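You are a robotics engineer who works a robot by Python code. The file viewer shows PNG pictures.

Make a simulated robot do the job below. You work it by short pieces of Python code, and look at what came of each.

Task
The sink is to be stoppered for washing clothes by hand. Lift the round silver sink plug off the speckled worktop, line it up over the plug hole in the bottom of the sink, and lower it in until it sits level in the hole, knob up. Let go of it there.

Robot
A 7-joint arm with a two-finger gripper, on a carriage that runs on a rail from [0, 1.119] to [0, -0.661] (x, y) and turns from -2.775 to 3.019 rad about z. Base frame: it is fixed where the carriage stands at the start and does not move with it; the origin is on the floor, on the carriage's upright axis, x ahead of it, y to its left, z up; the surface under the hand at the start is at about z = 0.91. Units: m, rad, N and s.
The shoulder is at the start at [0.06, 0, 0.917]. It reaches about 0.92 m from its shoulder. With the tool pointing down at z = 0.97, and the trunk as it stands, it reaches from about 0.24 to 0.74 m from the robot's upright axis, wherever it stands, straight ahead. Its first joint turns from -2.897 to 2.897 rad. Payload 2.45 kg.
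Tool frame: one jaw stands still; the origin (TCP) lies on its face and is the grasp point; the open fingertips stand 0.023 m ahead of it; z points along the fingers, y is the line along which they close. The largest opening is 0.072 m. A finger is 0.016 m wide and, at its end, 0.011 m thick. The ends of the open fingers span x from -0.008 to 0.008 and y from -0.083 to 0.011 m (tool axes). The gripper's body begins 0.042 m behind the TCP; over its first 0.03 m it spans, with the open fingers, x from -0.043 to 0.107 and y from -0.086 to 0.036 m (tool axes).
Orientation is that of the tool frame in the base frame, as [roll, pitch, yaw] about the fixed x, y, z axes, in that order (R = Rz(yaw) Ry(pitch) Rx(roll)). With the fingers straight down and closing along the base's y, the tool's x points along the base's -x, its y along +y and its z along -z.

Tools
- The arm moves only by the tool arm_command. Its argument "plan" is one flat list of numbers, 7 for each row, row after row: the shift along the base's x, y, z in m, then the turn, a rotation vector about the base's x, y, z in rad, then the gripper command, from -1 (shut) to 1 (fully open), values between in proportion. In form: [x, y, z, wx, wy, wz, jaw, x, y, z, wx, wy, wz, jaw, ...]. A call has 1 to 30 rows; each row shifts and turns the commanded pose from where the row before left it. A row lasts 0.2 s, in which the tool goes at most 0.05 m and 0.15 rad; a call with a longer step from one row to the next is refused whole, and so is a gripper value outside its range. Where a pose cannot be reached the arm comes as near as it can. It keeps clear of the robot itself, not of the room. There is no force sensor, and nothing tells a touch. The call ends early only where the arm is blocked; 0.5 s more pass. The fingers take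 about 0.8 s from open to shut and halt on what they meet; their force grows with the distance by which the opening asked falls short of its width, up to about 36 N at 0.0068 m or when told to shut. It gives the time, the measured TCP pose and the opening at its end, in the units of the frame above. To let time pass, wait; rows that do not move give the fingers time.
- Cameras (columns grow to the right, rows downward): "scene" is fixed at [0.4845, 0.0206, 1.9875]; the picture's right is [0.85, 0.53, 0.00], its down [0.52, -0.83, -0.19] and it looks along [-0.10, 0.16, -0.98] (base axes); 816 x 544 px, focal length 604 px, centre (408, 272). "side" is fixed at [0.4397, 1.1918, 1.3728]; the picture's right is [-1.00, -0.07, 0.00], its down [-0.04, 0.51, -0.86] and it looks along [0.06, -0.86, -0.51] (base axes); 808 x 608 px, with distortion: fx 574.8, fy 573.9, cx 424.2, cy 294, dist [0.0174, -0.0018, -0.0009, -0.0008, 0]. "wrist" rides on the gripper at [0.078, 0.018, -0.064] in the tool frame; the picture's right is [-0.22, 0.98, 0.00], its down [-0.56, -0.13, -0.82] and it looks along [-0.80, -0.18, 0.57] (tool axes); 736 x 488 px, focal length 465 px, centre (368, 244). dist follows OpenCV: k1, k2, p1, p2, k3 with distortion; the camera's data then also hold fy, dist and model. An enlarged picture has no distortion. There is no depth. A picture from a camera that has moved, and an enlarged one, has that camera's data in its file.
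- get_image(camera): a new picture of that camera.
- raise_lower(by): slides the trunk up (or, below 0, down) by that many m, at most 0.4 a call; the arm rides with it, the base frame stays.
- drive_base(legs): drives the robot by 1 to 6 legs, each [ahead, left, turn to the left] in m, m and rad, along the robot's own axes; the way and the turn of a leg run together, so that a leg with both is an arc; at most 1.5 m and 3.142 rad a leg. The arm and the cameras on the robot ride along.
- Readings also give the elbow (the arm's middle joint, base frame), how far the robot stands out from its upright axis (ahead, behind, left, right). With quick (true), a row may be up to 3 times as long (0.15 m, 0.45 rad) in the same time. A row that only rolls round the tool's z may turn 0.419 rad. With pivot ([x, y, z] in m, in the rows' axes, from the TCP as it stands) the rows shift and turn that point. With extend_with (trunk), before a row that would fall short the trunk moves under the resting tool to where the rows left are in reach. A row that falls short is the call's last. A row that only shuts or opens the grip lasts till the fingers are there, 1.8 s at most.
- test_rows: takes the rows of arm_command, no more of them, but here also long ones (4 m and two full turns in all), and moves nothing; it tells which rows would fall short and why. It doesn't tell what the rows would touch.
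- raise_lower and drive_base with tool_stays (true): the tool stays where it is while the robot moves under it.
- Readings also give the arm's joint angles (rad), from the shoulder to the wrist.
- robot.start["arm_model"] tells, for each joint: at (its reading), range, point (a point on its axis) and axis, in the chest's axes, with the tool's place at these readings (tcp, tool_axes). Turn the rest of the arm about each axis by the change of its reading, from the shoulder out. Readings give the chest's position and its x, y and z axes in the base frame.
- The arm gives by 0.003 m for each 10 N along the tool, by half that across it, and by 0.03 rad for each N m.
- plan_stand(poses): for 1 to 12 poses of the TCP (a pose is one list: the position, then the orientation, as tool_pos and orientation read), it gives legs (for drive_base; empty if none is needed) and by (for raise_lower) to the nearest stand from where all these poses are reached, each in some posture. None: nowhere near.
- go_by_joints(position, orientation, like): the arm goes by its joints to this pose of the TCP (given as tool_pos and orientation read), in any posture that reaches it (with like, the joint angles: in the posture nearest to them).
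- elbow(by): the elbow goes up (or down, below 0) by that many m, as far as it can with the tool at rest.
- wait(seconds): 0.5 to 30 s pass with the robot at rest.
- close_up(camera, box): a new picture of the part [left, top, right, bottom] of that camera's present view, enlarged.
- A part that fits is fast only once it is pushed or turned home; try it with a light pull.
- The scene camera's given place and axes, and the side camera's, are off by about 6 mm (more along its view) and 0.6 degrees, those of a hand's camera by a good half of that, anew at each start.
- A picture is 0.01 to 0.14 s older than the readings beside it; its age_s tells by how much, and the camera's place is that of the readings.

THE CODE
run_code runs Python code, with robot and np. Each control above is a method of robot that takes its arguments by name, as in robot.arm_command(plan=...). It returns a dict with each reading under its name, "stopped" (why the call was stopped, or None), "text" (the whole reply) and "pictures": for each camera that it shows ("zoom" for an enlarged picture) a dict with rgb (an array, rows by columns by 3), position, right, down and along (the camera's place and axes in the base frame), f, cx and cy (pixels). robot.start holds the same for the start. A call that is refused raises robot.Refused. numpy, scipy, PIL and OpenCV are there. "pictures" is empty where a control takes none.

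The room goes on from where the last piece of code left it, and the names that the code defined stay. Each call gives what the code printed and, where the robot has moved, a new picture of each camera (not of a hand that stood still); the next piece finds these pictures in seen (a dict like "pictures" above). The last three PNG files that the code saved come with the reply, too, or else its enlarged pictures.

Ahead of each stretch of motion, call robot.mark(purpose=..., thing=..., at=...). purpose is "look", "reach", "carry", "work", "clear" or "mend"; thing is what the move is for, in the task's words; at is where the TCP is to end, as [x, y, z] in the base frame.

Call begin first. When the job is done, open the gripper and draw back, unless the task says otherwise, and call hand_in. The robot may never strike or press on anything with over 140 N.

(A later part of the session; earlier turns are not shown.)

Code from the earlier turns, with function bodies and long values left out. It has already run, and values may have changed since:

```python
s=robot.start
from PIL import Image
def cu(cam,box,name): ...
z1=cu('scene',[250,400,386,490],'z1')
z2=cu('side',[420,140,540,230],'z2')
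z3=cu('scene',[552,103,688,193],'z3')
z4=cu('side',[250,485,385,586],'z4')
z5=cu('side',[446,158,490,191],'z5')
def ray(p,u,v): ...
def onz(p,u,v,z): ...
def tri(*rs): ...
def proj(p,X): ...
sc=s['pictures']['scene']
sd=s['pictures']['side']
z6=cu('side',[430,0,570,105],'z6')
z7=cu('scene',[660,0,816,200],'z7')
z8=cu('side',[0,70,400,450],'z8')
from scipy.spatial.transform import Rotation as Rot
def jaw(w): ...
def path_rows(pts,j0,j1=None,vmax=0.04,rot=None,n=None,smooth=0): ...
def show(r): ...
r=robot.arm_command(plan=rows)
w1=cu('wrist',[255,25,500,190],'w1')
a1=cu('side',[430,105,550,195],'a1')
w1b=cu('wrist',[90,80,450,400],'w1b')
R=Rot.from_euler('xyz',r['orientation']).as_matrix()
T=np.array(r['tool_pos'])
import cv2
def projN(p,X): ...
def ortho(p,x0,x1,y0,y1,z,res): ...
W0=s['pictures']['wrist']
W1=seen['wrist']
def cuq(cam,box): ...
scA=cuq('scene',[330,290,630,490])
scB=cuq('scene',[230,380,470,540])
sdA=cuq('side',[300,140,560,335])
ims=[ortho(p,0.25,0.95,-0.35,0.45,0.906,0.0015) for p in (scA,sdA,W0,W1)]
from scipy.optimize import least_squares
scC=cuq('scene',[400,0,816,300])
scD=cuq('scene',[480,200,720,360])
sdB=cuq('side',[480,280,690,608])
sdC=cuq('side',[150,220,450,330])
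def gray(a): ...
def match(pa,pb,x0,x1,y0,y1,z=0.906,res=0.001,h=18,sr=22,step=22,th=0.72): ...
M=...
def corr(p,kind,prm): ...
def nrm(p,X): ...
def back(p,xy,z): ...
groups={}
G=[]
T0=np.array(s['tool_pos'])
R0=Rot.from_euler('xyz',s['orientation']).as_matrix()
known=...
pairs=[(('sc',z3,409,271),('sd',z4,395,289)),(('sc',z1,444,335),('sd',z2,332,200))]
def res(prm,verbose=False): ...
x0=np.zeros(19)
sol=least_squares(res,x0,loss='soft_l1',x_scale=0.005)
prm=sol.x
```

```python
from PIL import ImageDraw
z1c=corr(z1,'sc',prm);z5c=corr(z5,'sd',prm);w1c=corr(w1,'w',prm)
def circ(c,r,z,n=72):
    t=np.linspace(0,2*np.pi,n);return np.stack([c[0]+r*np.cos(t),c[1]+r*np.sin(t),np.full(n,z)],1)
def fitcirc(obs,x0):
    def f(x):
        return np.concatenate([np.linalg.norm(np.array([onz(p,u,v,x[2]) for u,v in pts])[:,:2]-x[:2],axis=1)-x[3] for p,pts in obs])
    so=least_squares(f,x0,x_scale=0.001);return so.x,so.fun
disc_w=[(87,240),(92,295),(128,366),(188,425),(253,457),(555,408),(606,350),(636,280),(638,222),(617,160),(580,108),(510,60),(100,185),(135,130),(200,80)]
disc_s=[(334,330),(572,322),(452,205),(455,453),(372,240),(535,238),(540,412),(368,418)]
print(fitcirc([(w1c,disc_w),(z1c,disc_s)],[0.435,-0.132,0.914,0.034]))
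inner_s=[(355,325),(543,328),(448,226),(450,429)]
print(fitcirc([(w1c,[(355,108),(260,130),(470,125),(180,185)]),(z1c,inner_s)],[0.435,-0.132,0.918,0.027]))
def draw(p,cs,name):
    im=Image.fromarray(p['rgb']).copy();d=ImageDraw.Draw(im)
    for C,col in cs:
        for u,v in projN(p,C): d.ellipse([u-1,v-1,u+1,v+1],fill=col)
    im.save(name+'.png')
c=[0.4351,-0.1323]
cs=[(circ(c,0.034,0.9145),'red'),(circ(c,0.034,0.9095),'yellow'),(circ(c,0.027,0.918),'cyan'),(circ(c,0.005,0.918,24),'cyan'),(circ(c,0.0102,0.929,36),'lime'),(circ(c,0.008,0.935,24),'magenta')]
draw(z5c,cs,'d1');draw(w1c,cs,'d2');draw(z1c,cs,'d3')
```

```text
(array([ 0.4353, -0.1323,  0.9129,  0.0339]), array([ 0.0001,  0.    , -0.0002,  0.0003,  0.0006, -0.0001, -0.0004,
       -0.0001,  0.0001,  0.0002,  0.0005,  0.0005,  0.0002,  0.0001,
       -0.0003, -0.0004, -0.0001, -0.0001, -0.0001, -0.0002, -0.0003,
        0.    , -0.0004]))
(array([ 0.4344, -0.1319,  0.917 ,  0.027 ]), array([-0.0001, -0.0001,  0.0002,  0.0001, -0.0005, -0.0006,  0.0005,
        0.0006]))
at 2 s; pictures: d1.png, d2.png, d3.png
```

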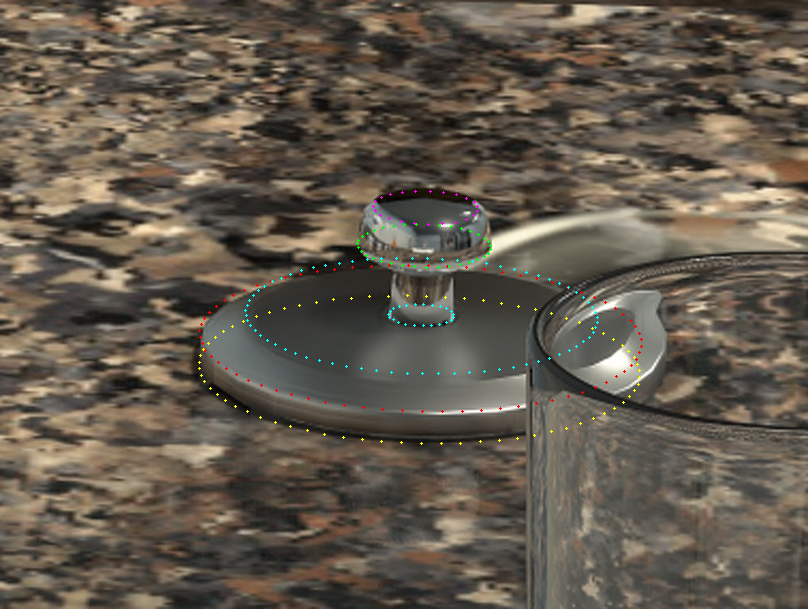

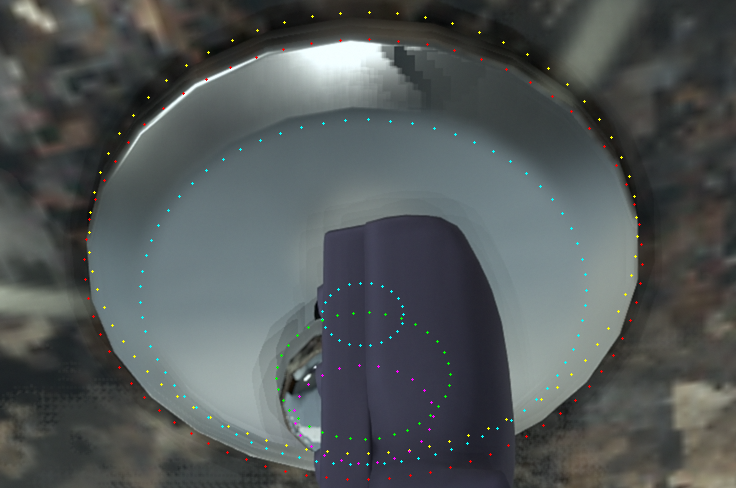

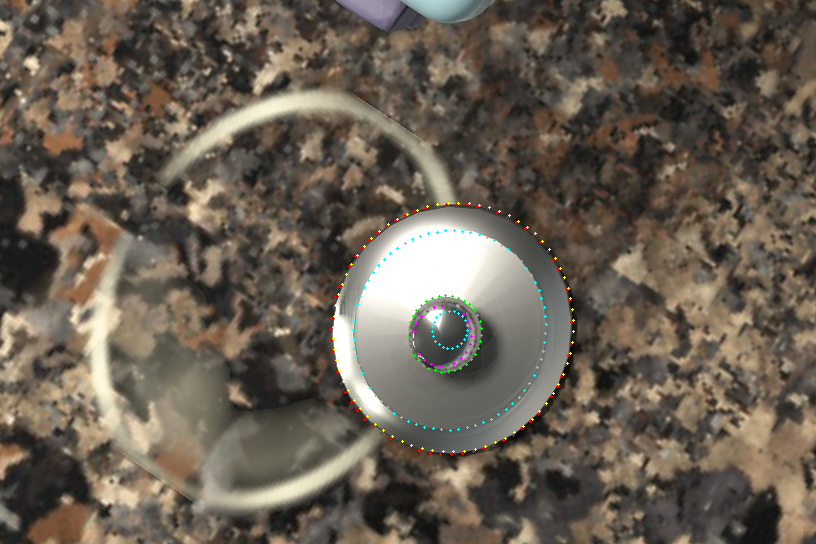

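```python
cur=np.array(r['tool_pos'])
g=np.array([0.4352,-0.1203,0.9445])
rows,W=path_rows([cur,[0.4352,-0.1185,0.970],g],jaw(0.05),jaw(0.04),n=6,smooth=0.008)
print(W)
robot.mark(purpose='reach',thing='sink plug',at=list(map(float,g)))
r=robot.arm_command(plan=rows);show(r)
w2=cuq('wrist',[130,40,520,300]);a2=cuq('side',[430,135,510,195])
draw(corr(w2,'w',prm),cs,'d1');draw(corr(a2,'sd',prm),[],'d2')
```

```text
[[ 0.3964 -0.1267  0.984 ]
 [ 0.4007 -0.1258  0.9825]
 [ 0.4135 -0.1231  0.9778]
 [ 0.4263 -0.1204  0.973 ]
 [ 0.4347 -0.1191  0.963 ]
 [ 0.4352 -0.12    0.9491]
 [ 0.4352 -0.1203  0.9445]]
stopped None
clock 4.0
tool_pos [0.436, -0.1191, 0.9455]
orientation [-3.139, 0.0, -3.14]
width 0.0399
joint angles [0.178, 0.211, -0.15, 2.066, -0.23, 1.009, -0.621]
elbow [0.1786, -0.0254, 1.3042]
robot x, y, heading [0.0045, 0.0004, -0.004]
chest position [0.0006, 0.0003, 0.9173]
at 4 s; pictures: scene, wrist, side, d1.png, d2.png
```

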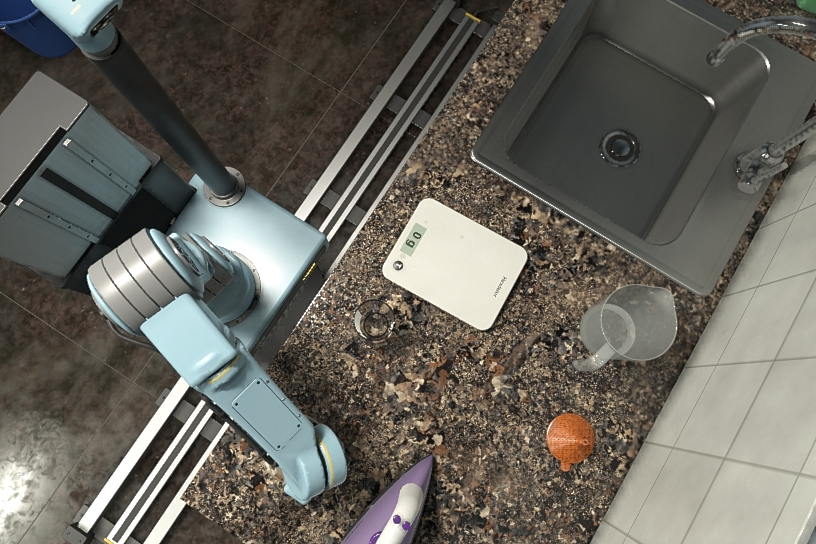

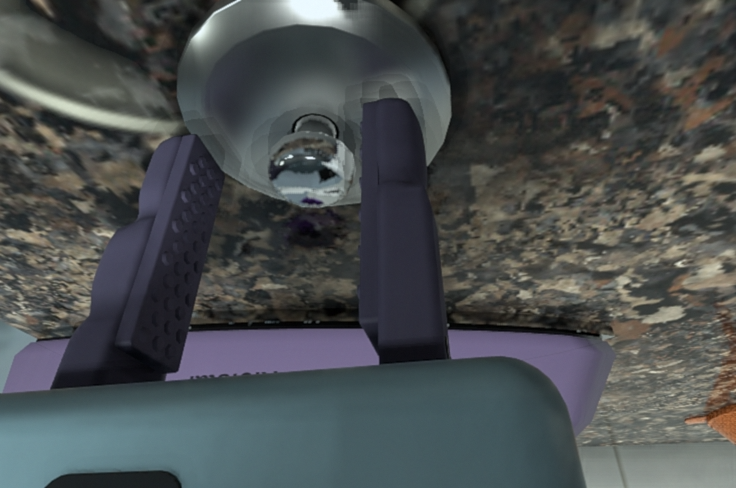

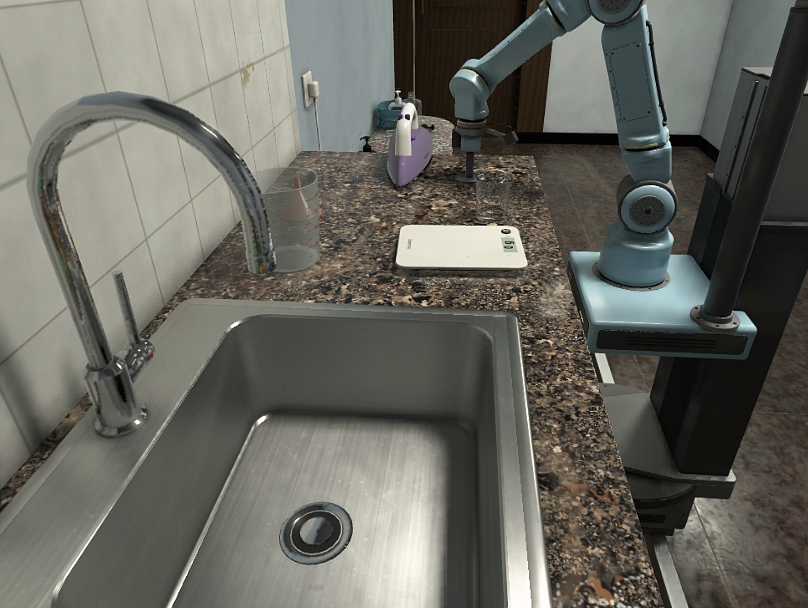

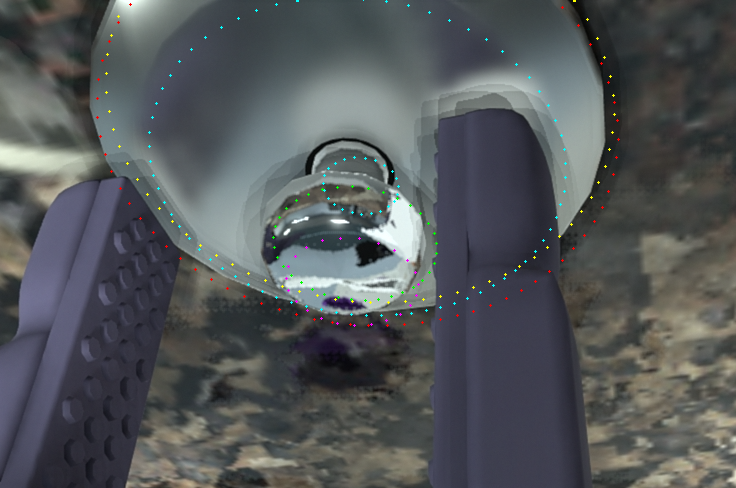

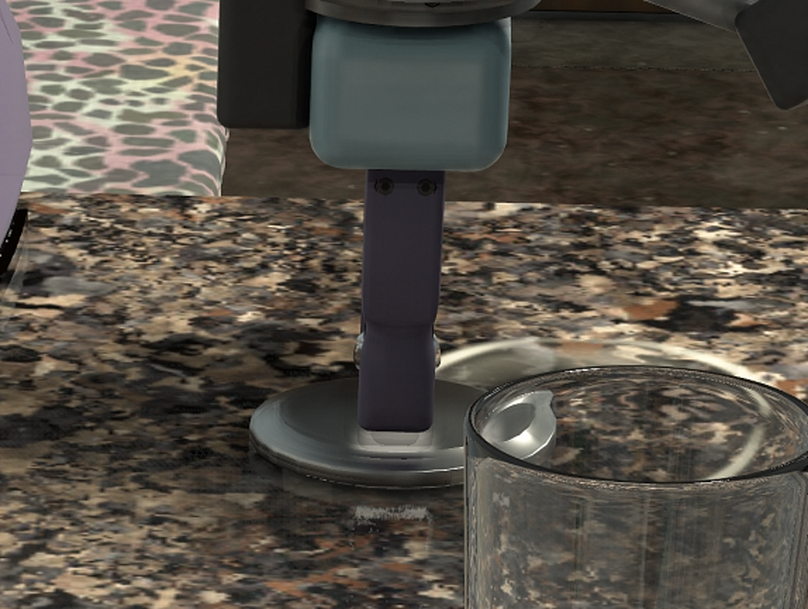

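```python
robot.mark(purpose='reach',thing='sink plug',at=[0.4358,-0.1218,0.944])
r=robot.arm_command(plan=[0,-0.0027,-0.0015,0,0,0,jaw(0.03), 0,0,0,0,0,0,-1]);show(r)
w3=cuq('wrist',[130,0,520,260]);a3=cuq('side',[430,135,510,195])
```

```text
stopped None
clock 4.8
tool_pos [0.4359, -0.1223, 0.9437]
orientation [-3.138, 0.002, -3.14]
width 0.0188
joint angles [0.183, 0.216, -0.152, 2.065, -0.229, 1.007, -0.628]
elbow [0.1782, -0.0272, 1.3084]
robot x, y, heading [0.0045, 0.0004, -0.004]
chest position [0.0006, 0.0003, 0.9173]
at 5 s; pictures: scene, wrist, side, 028_zoom.png, 029_zoom.png
```

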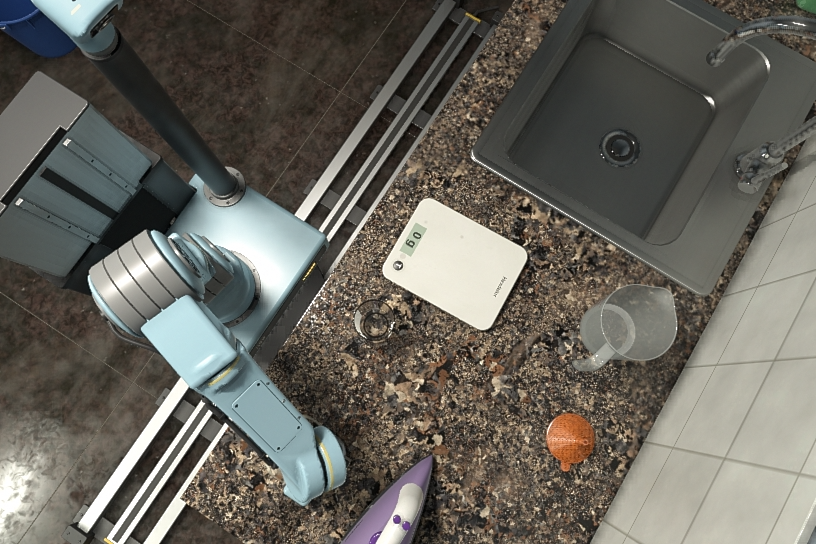

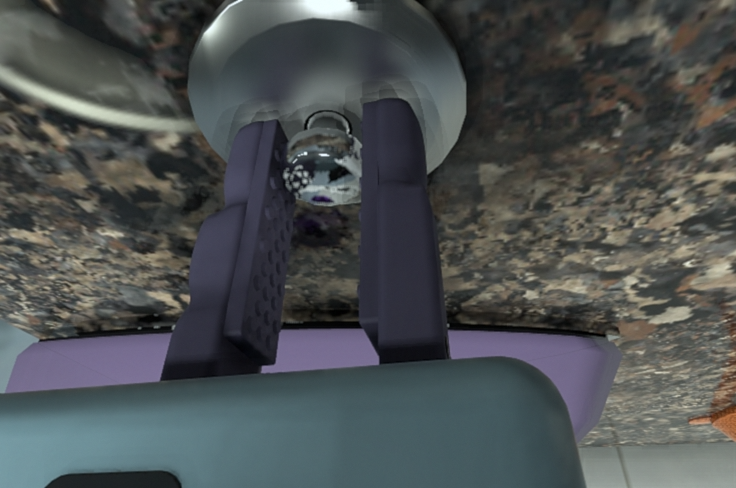

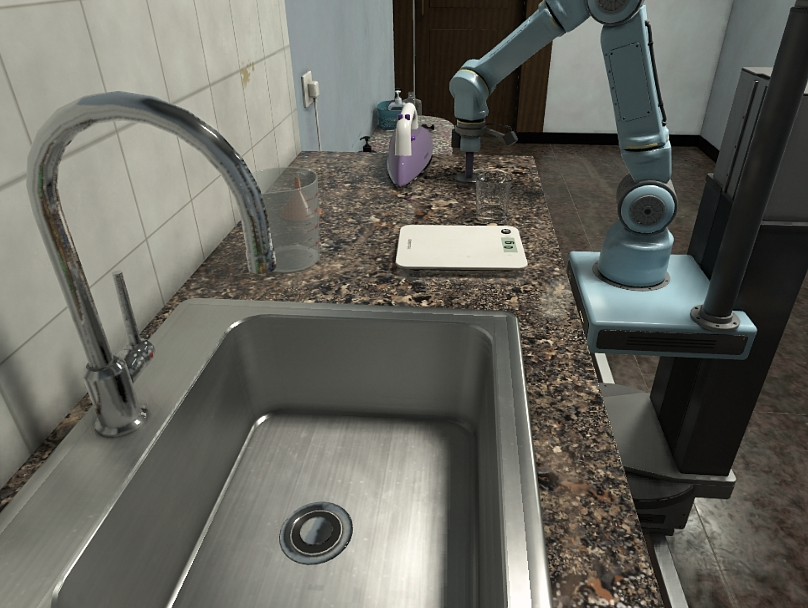

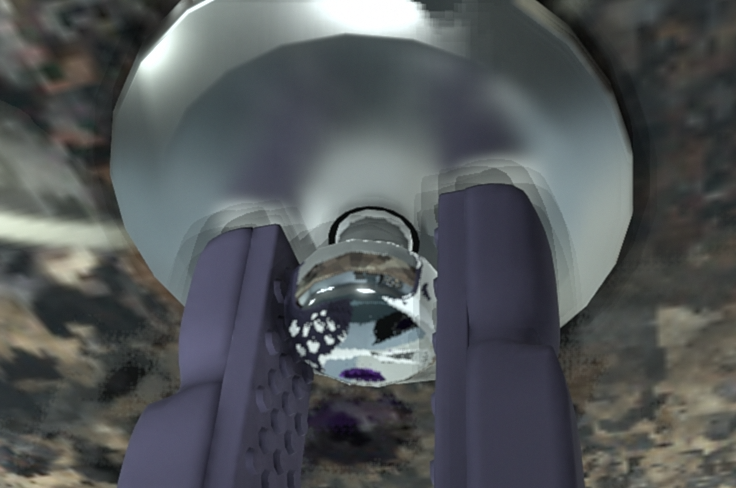

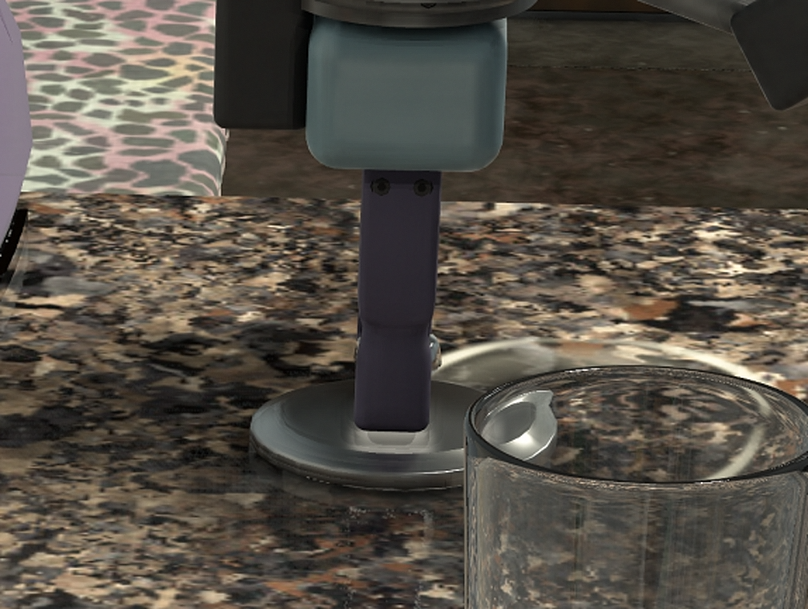

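```python
rg=r
scc=corr(sc,'sc',prm);sdc=corr(sd,'sd',prm)
z7c=corr(z7,'sc',prm);z8c=corr(z8,'sd',prm);z3c=corr(z3,'sc',prm);z4c=corr(z4,'sd',prm)
sp,e=tri(ray(z7c,538,161),ray(z8c,416,316));print('spout',sp,e)
tap=[]
for u,v in [(416,316),(410,240),(385,170),(335,110),(260,70),(180,58),(110,85),(72,160),(90,260),(125,380),(160,470)]:
    o,d=ray(z8c,u,v);tap.append(o+d*(sp[1]-o[1])/d[1])
tap=np.array(tap);print(tap)
print('glass rim',tri(ray(scc,372,320),ray(corr(z2,'sd',prm),498,248)))
for a in [(496,152),(655,245),(770,60),(583,20)]: print('rim',onz(scc,*a,0.915))
for a in [(510,155),(590,35),(715,100),(640,235)]: print('floor',onz(scc,*a,0.737))
am=s['arm_model']
def fk(q,chest):
    Rm=np.eye(3);t=np.zeros(3);P=[]
    for a,p,q0,qi in zip(am['axis'],am['point'],am['at'],q):
        a=np.array(a);p=np.array(p);P.append(Rm@p+t)
        Ri=Rot.from_rotvec(a/np.linalg.norm(a)*(qi-q0)).as_matrix()
        t=t+Rm@(p-Ri@p);Rm=Rm@Ri
    P.append(Rm@np.array(am['tcp'])+t)
    return np.array(P)+chest,Rm@np.array(am['tool_axes']).T
Rd=np.diag([-1.,1,-1])
def ik(X,q0,chest):
    def f(q):
        P,Rm=fk(q,chest);return np.r_[(P[-1]-X)*100,Rot.from_matrix(Rm@Rd.T).as_rotvec()*30,(q-q0)*0.1]
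    return least_squares(f,q0).x
def dense(P,n=15): return np.vstack([np.linspace(P[i],P[i+1],n) for i in range(len(P)-1)])
tapd=dense(tap)
chest=np.array([0.0006,0.65,0.9173]);q=np.array(r['joint angles'])
for X in [(0.46,0.60,1.08),(0.52,0.61,1.0),(0.545,0.63,0.92),(0.555,0.66,0.86),(0.57,0.70,0.83),(0.58,0.736,0.815),(0.61,0.736,0.80),(0.61,0.736,0.77)]:
    q=ik(np.array(X),q,chest);P,_=fk(q,chest);D=dense(P[1:])
    print(X,q.round(2),'elbow',P[3],'axis dist to tap',np.linalg.norm(D[:,None]-tapd[None],axis=2).min().round(3))
```

```text
spout [0.6236 0.7256 1.1158] [np.float64(0.00036887358493882907), np.float64(0.0003688735849387451)]
[[0.624  0.7256 1.1158]
 [0.6205 0.7256 1.1636]
 [0.6281 0.7256 1.2035]
 [0.6495 0.7256 1.235 ]
 [0.685  0.7256 1.2546]
 [0.7259 0.7256 1.2598]
 [0.7678 0.7256 1.2453]
 [0.8029 0.7256 1.2042]
 [0.8128 0.7256 1.1443]
 [0.8176 0.7256 1.0623]
 [0.8155 0.7256 0.9922]]
glass rim (array([0.3855, 0.0959, 0.9943]), [np.float64(0.0014149344404826218), np.float64(0.001414934440482671)])
rim [0.398  0.4918 0.915 ]
rim [0.7351 0.496  0.915 ]
rim [0.7493 0.9471 0.915 ]
rim [0.3998 0.8217 0.915 ]
floor [0.4133 0.5807 0.737 ]
floor [0.4183 0.9305 0.737 ]
floor [0.733  0.9442 0.737 ]
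floor [0.7398 0.5767 0.737 ]
(0.46, 0.6, 1.08) [ 0.06  0.11 -0.07  1.75 -0.44  1.53 -0.58] elbow [0.1412 0.6424 1.3168] axis dist to tap 0.204
(0.52, 0.61, 1.0) [ 0.04  0.3  -0.06  1.75 -0.34  1.3  -0.47] elbow [0.2154 0.6415 1.2943] axis dist to tap 0.153
(0.545, 0.63, 0.92) [ 0.01  0.43 -0.05  1.8  -0.26  1.07 -0.35] elbow [0.2657 0.647  1.2696] axis dist to tap 0.125
(0.555, 0.66, 0.86) [-0.05  0.54 -0.04  1.83 -0.21  0.9  -0.24] elbow [0.3009 0.6603 1.2464] axis dist to tap 0.121
(0.57, 0.7, 0.83) [-0.12  0.62 -0.04  1.79 -0.19  0.86 -0.15] elbow [0.3248 0.6817 1.2261] axis dist to tap 0.114
(0.58, 0.736, 0.815) [-0.19  0.67 -0.04  1.74 -0.19  0.85 -0.09] elbow [0.3373 0.702  1.2121] axis dist to tap 0.112
(0.61, 0.736, 0.8) [-0.18  0.75 -0.04  1.63 -0.2   0.89 -0.11] elbow [0.36   0.703  1.1888] axis dist to tap 0.103
(0.61, 0.736, 0.77) [-0.18  0.8  -0.03  1.64 -0.18  0.82 -0.09] elbow [0.3729 0.7048 1.1736] axis dist to tap 0.117
at 5 s; pictures: none, as the robot has not moved
```

```python
a4=cuq('side',[410,20,630,195]);a4c=corr(a4,'sd',prm)
P,_=fk(np.array(rg['joint angles']),np.array(rg['chest position']))
print(P)
im=Image.fromarray(a4['rgb']).copy();d=ImageDraw.Draw(im)
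for u,v in projN(a4c,dense(P[1:])): d.ellipse([u-1,v-1,u+1,v+1],fill='red')
u,v=projN(a4c,P[5]);rr=0.06*a4['f']/((P[5]-a4c['position'])@a4c['along']);d.ellipse([u-rr,v-rr,u+rr,v+rr],outline='yellow')
im.save('d1.png')
```

```text
[[ 0.0606  0.0003  0.7489]
 [ 0.0606  0.0003  0.9173]
 [ 0.0863 -0.0045  1.0362]
 [ 0.1815 -0.028   1.3056]
 [ 0.2791 -0.0629  1.2673]
 [ 0.4359 -0.1218  1.1241]
 [ 0.436  -0.122   1.0541]
 [ 0.436  -0.1223  0.9425]]
at 5 s; pictures: d1.png
```

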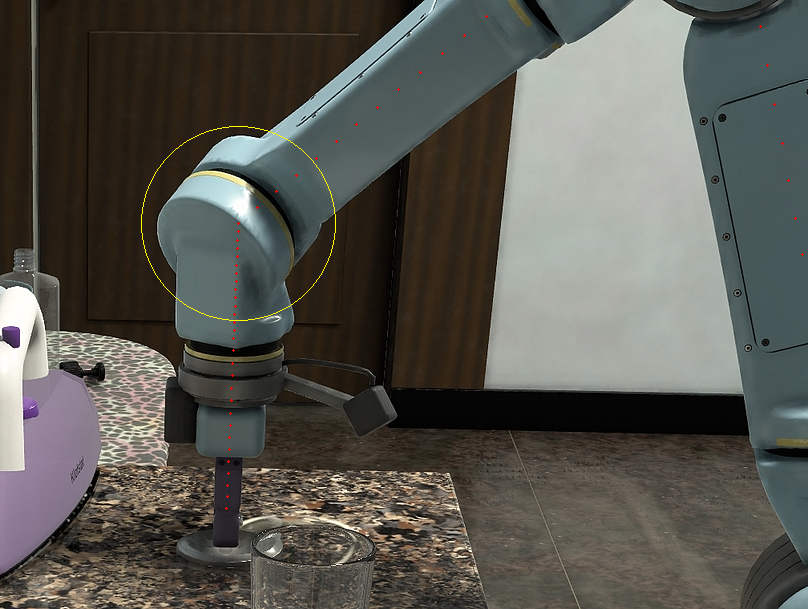

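```python
cur=np.array(r['tool_pos'])
robot.mark(purpose='carry',thing='sink plug',at=[0.609,0.736,0.772])
rows,W=path_rows([cur,cur+[0,0,0.05],[0.47,-0.04,1.075]],-1,vmax=0.04,smooth=0.02)
r=robot.arm_command(plan=rows);show(r)
wl=r['pictures'].get('wrist')
if r['stopped'] is None and r['width']>0.015:
    r=robot.drive_base(legs=[[0,0.63,0]]);show(r);print(r['text'])
```

```text
stopped None
clock 6.4
tool_pos [0.4698, -0.039, 1.0722]
orientation [-3.138, 0.002, -3.138]
width 0.0188
joint angles [0.035, 0.129, -0.065, 1.749, -0.429, 1.499, -0.539]
elbow [0.1469, -0.0055, 1.3133]
robot x, y, heading [0.0045, 0.0004, -0.004]
chest position [0.0007, 0.0003, 0.9173]
stopped None
clock 9.9
tool_pos [0.4692, 0.596, 1.0705]
orientation [-3.139, 0.001, -3.13]
width 0.0188
joint angles [0.033, 0.129, -0.065, 1.747, -0.429, 1.499, -0.539]
elbow [0.1512, 0.6264, 1.3133]
robot x, y, heading [0.0016, 0.6332, 0.003]
chest position [-0.0002, 0.6312, 0.916]
clock: 9.9
tool_pos: [0.4692, 0.596, 1.0705]
orientation: [-3.139, 0.001, -3.13]
width: 0.0188
joint angles: [0.033, 0.129, -0.065, 1.747, -0.429, 1.499, -0.539]
elbow: [0.1512, 0.6264, 1.3133]
trunk travel left (down, up): [-0.4, 0.19]
robot x, y, heading: [0.0016, 0.6332, 0.003]
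stands out: [0.531, 0.228, 0.698, 1.503]
chest position: [-0.0002, 0.6312, 0.916]
chest axes: [[1.0, 0.007, 0.0], [-0.007, 1.0, -0.0001], [0.0, 0.0001, 1.0]]
at 10 s; pictures: scene, wrist, side
```

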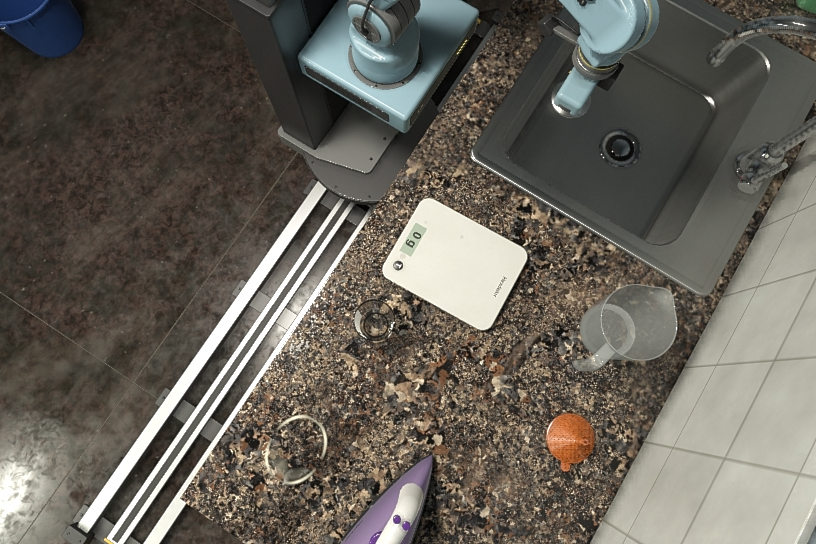

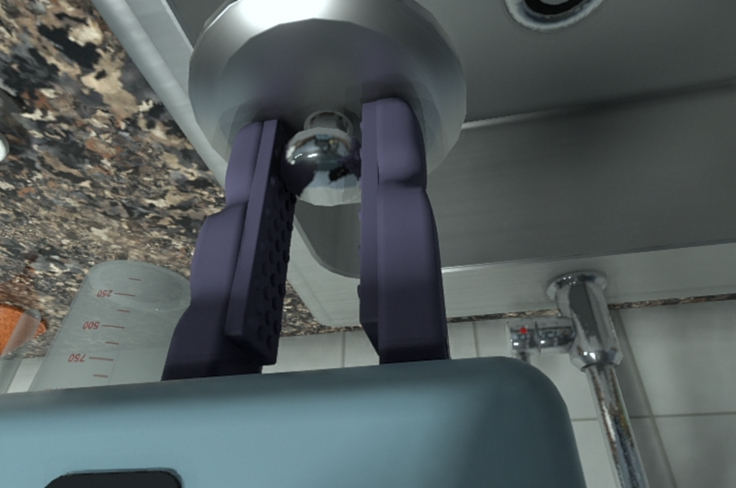

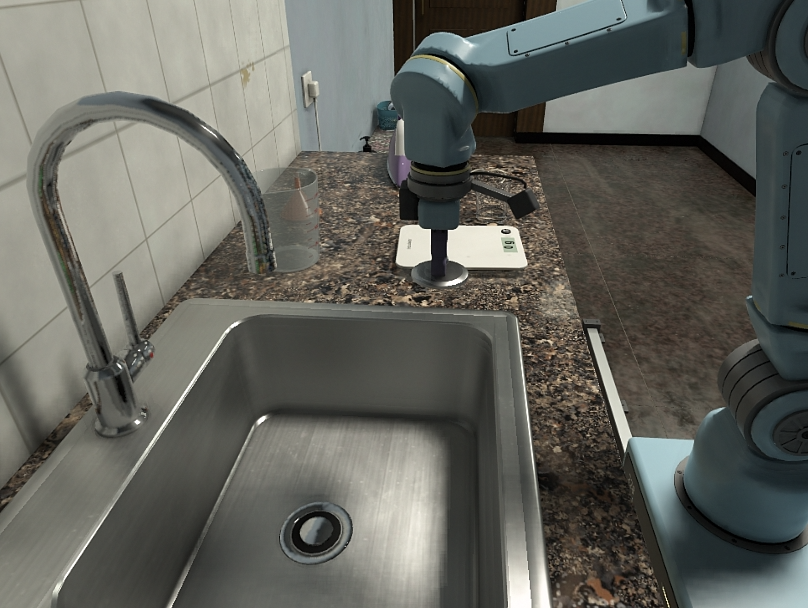

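```python
r2=r
b1=cuq('side',[385,215,495,298]);b2=cuq('scene',[520,65,630,138]);wh=cuq('wrist',[470,0,640,110])
T=np.array(r['tool_pos']);R=Rot.from_euler('xyz',r['orientation']).as_matrix()
Tg=np.array(rg['tool_pos']);Rg=Rot.from_euler('xyz',rg['orientation']).as_matrix()
pl_t=Rg.T@(np.array([0.4352,-0.1323,0.9095])-Tg);print('plug bottom centre in tool',pl_t)
def plugcs(B): return [(circ(B,0.034,B[2]+0.005),'red'),(circ(B,0.034,B[2]),'yellow'),(circ(B,0.027,B[2]+0.008),'cyan')]
B=T+R@pl_t;print(B)
draw(corr(b1,'sd',prm),plugcs(B),'d1');draw(corr(b2,'sc',prm),plugcs(B),'d2')
Hc=np.array([0.6086,0.7264,0.739])
draw(corr(wh,'w',prm),[(circ(Hc,0.046,0.738),'red'),(circ(Hc,0.0312,0.739),'cyan')],'d3')
```

```text
plug bottom centre in tool [ 0.0008 -0.0099  0.0342]
[0.4686 0.586  1.0363]
at 10 s; pictures: d1.png, d2.png, d3.png
```

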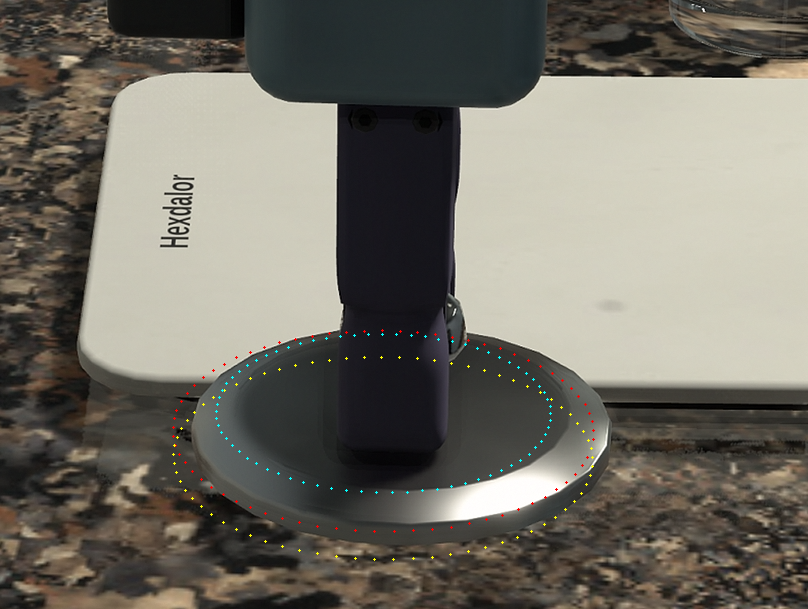

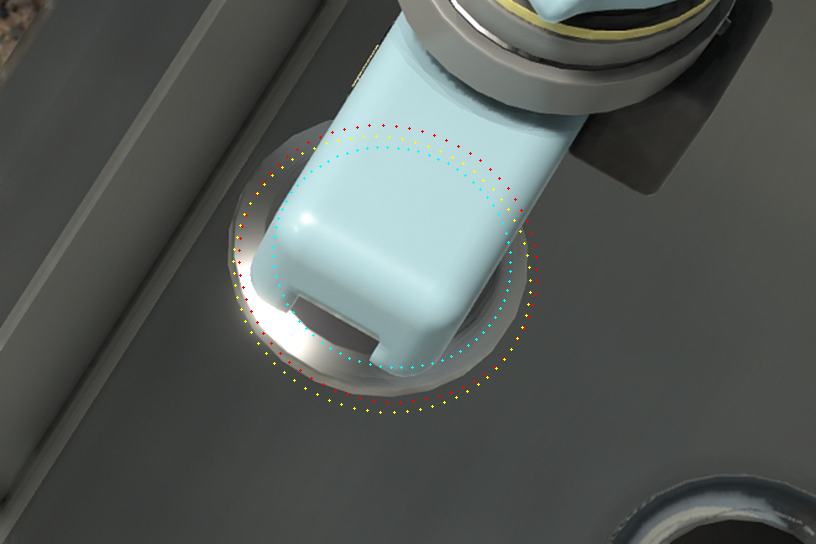

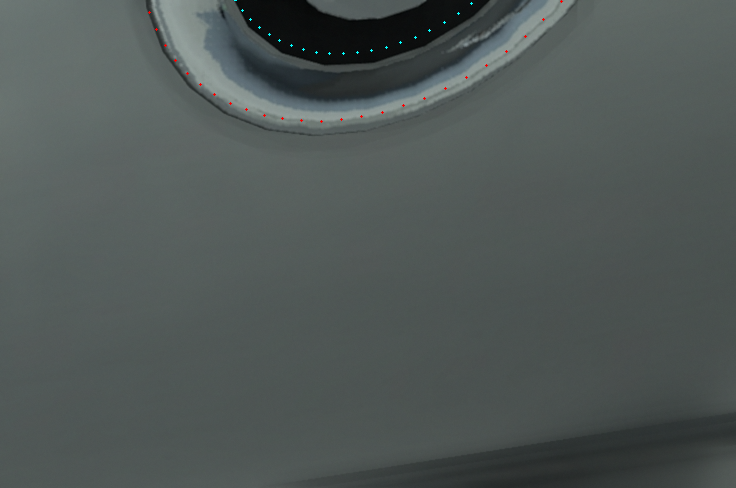

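```python
cur=np.array(r['tool_pos'])
rows,W=path_rows([cur,[0.525,0.612,0.995],[0.548,0.632,0.90],[0.562,0.655,0.83]],-1,vmax=0.04,smooth=0.025)
rows2,_=path_rows([W[-1],[0.611,0.737,0.79],[0.611,0.737,0.768]],-1)
t=robot.test_rows(plan=rows+rows2);print(t['text'])
if 'every row' in t['text']:
    robot.mark(purpose='carry',thing='sink plug',at=[0.611,0.737,0.772])
    r=robot.arm_command(plan=rows);show(r)
    r3=r
    w4=cuq('wrist',[400,0,736,223]);b3=cuq('side',[260,400,440,575])
```

```text
every row is in reach
stopped None
clock 12.3
tool_pos [0.5611, 0.6559, 0.8306]
orientation [-3.14, 0.001, -3.13]
width 0.0188
joint angles [-0.065, 0.599, -0.028, 1.826, -0.197, 0.833, -0.194]
elbow [0.3204, 0.6495, 1.2325]
robot x, y, heading [0.0017, 0.633, 0.003]
chest position [-0.0003, 0.6309, 0.916]
at 12 s; pictures: scene, wrist, side, 040_zoom.png, 041_zoom.png
```

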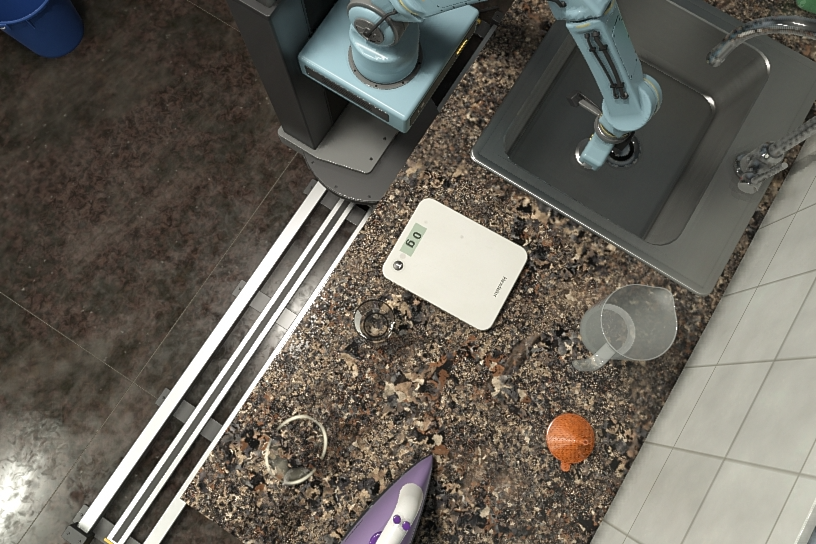

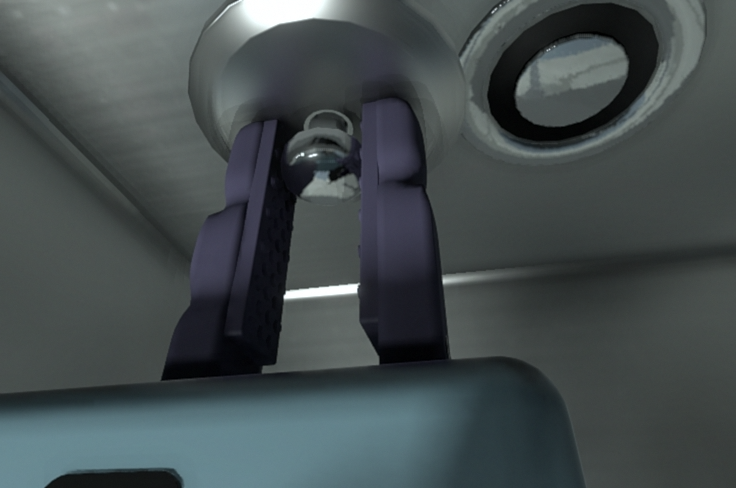

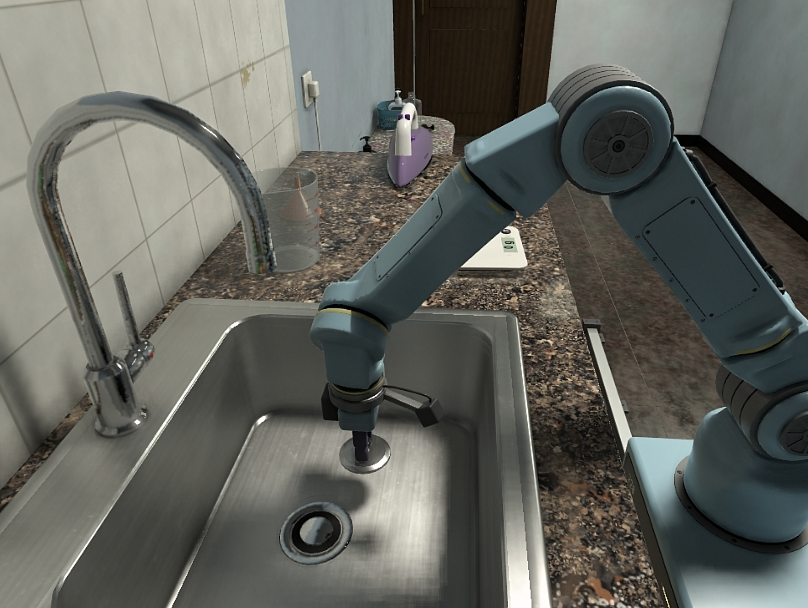

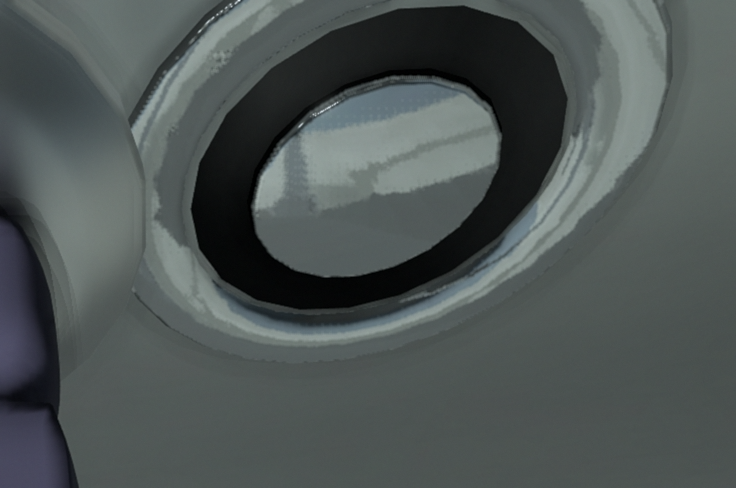

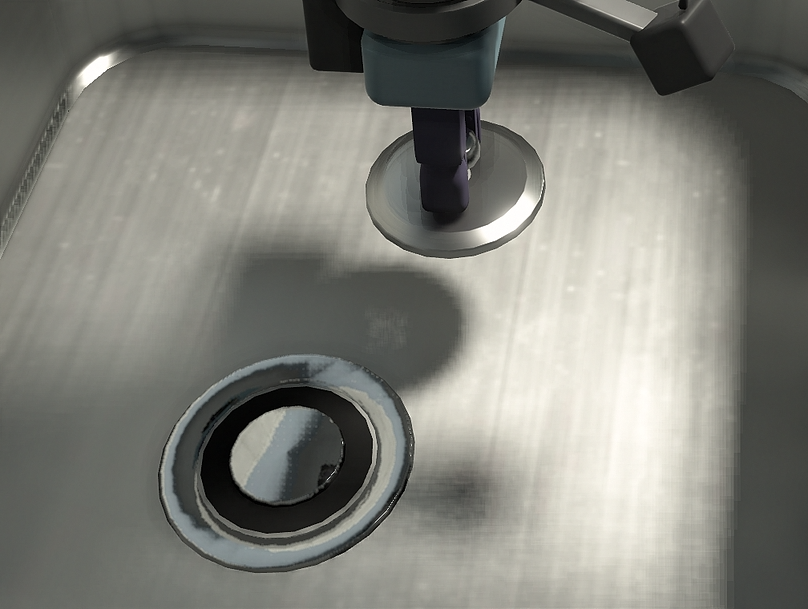

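```python
def edge_dark(p,seed,th):
    g=cv2.GaussianBlur(cv2.cvtColor(p['rgb'],cv2.COLOR_RGB2GRAY),(0,0),1.0)
    m=(g<th).astype(np.uint8);m=cv2.morphologyEx(m,cv2.MORPH_OPEN,np.ones((7,7),np.uint8))
    n,lab=cv2.connectedComponents(m);m=(lab==lab[seed[1],seed[0]]).astype(np.uint8)
    c=max(cv2.findContours(m,cv2.RETR_EXTERNAL,cv2.CHAIN_APPROX_NONE)[0],key=len)[:,0]+0.5
    return c[::12]
w4c=corr(w4,'w',prm);b3c=corr(b3,'sd',prm)
ew=edge_dark(w4,(225,220),50);es=edge_dark(z4,(330,385),90)
dark_sc=[(326,270),(496,275),(408,193),(412,353)]
dark_sd=[(247,305),(544,265),(420,159),(375,412),(290,207),(520,205),(490,368),(280,382)]
print('fixed dark',fitcirc([(z3c,dark_sc),(z4c,dark_sd)],[0.61,0.727,0.738,0.031]))
print('fixed outer',fitcirc([(z3c,[(285,268),(532,280),(405,156),(415,387)]),(z4c,[(175,320),(615,255),(430,103),(360,478)])],[0.61,0.727,0.738,0.046]))
print('fixed cap',fitcirc([(z3c,[(356,268),(466,272),(410,218),(412,322)]),(z4c,[(299,285),(496,262),(412,194),(385,361)])],[0.61,0.727,0.738,0.02]))
def fitc_r(obs,x0,r):
    def f(x):
        return np.concatenate([np.linalg.norm(np.array([onz(p,u,v,x[2]) for u,v in pts])[:,:2]-x[:2],axis=1)-r for p,pts in obs])
    so=least_squares(f,x0,x_scale=0.001);return so.x,np.abs(so.fun).mean()
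for rr in (0.0305,0.031,0.0315): print('wrist dark',rr,fitc_r([(w4c,ew)],[0.61,0.727,0.738],rr))
whc=corr(wh,'w',prm)
x,e=fitcirc([(w4c,ew),(whc,[(237,5),(255,35),(290,56),(335,65),(385,61),(435,41),(485,8)]*4)],[0.61,0.727,0.738,0.031]);print('two wrist views',x,np.abs(e).mean())
# plug in the present wrist view
w5=cuq('wrist',[130,0,520,260]);w5c=corr(w5,'w',prm)
T=np.array(r['tool_pos']);R=Rot.from_euler('xyz',r['orientation']).as_matrix();B=T+R@pl_t;print(B)
draw(w5c,plugcs(B),'d1');draw(b3c,plugcs(B)+[(circ(Hc,0.046,0.738),'red'),(circ(Hc,0.0312,0.739),'cyan')],'d2')
draw(w4c,[(circ(x,0.046,x[2]),'red'),(circ(x,x[3],x[2]),'cyan'),(circ(x,0.034,x[2]),'yellow'),(circ(x,0.0203,x[2]+0.002),'lime')],'d3')
```

```text
fixed dark (array([0.609 , 0.7254, 0.7403, 0.0309]), array([ 0.0001,  0.0004,  0.0001,  0.0002, -0.0006,  0.0003, -0.0002,
       -0.0001,  0.0003, -0.0004, -0.    , -0.0001]))
fixed outer (array([0.6082, 0.7255, 0.7406, 0.0453]), array([ 0.0002, -0.0002, -0.0004, -0.0005,  0.0005,  0.    ,  0.0002,
        0.0002]))
fixed cap (array([0.6083, 0.7254, 0.7421, 0.0203]), array([-0.0003,  0.    , -0.0001, -0.    , -0.    ,  0.0003,  0.    ,
        0.0001]))
wrist dark 0.0305 (array([0.6101, 0.7247, 0.7398]), np.float64(0.00013554582763163005))
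wrist dark 0.031 (array([0.6122, 0.7255, 0.7373]), np.float64(0.0001377678903312304))
wrist dark 0.0315 (array([0.6142, 0.7264, 0.7348]), np.float64(0.0001399899531143118))
two wrist views [0.6129 0.7263 0.7363 0.0311] 0.00042989162965338483
[0.5605 0.646  0.7964]
at 12 s; pictures: d1.png, d2.png, d3.png
```

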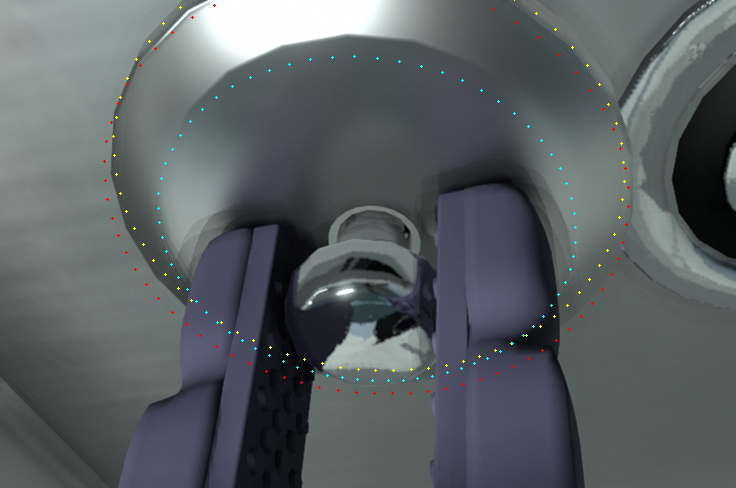

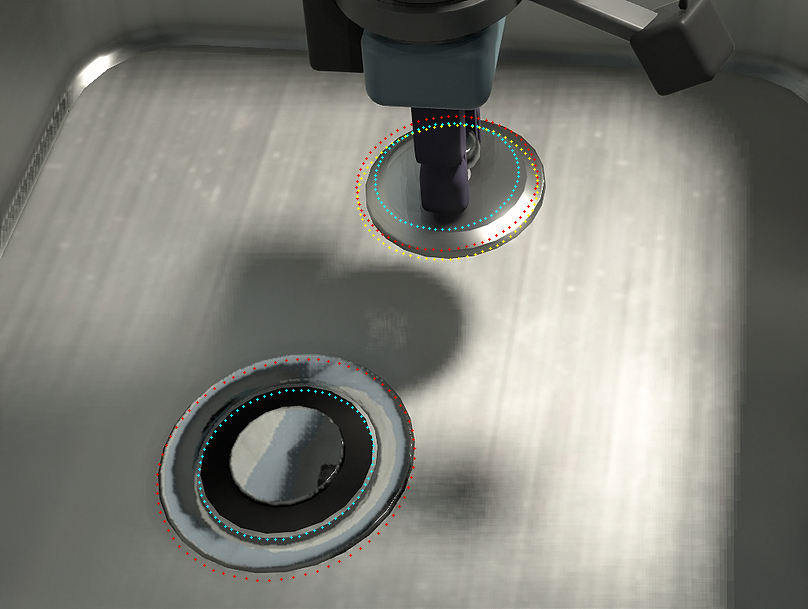

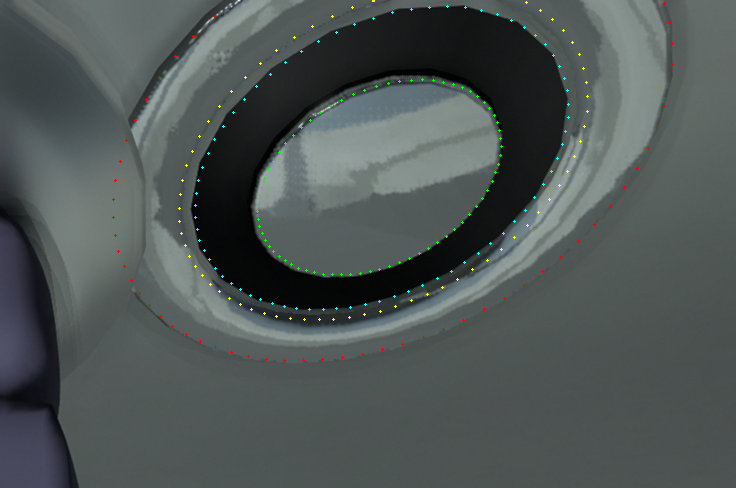

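```python
cur=np.array(r['tool_pos'])
rows,W=path_rows([cur,[0.585,0.692,0.80],[0.609,0.729,0.79],[0.6127,0.735,0.783]],-1,n=7,smooth=0.012)
robot.mark(purpose='carry',thing='sink plug',at=[0.6127,0.735,0.772])
r=robot.arm_command(plan=rows);show(r);r4=r
w6=cuq('wrist',[110,0,560,298]);b4=cuq('side',[250,475,385,576]);b5=cuq('scene',[552,103,688,193])
```

```text
stopped None
clock 14.0
tool_pos [0.6145, 0.735, 0.7818]
orientation [-3.14, 0.001, -3.13]
width 0.0188
joint angles [-0.201, 0.789, -0.031, 1.604, -0.201, 0.871, -0.075]
elbow [0.3676, 0.6955, 1.1734]
robot x, y, heading [0.0017, 0.633, 0.003]
chest position [-0.0002, 0.6309, 0.916]
at 14 s; pictures: scene, wrist, side, 045_zoom.png, 046_zoom.png, 047_zoom.png
```

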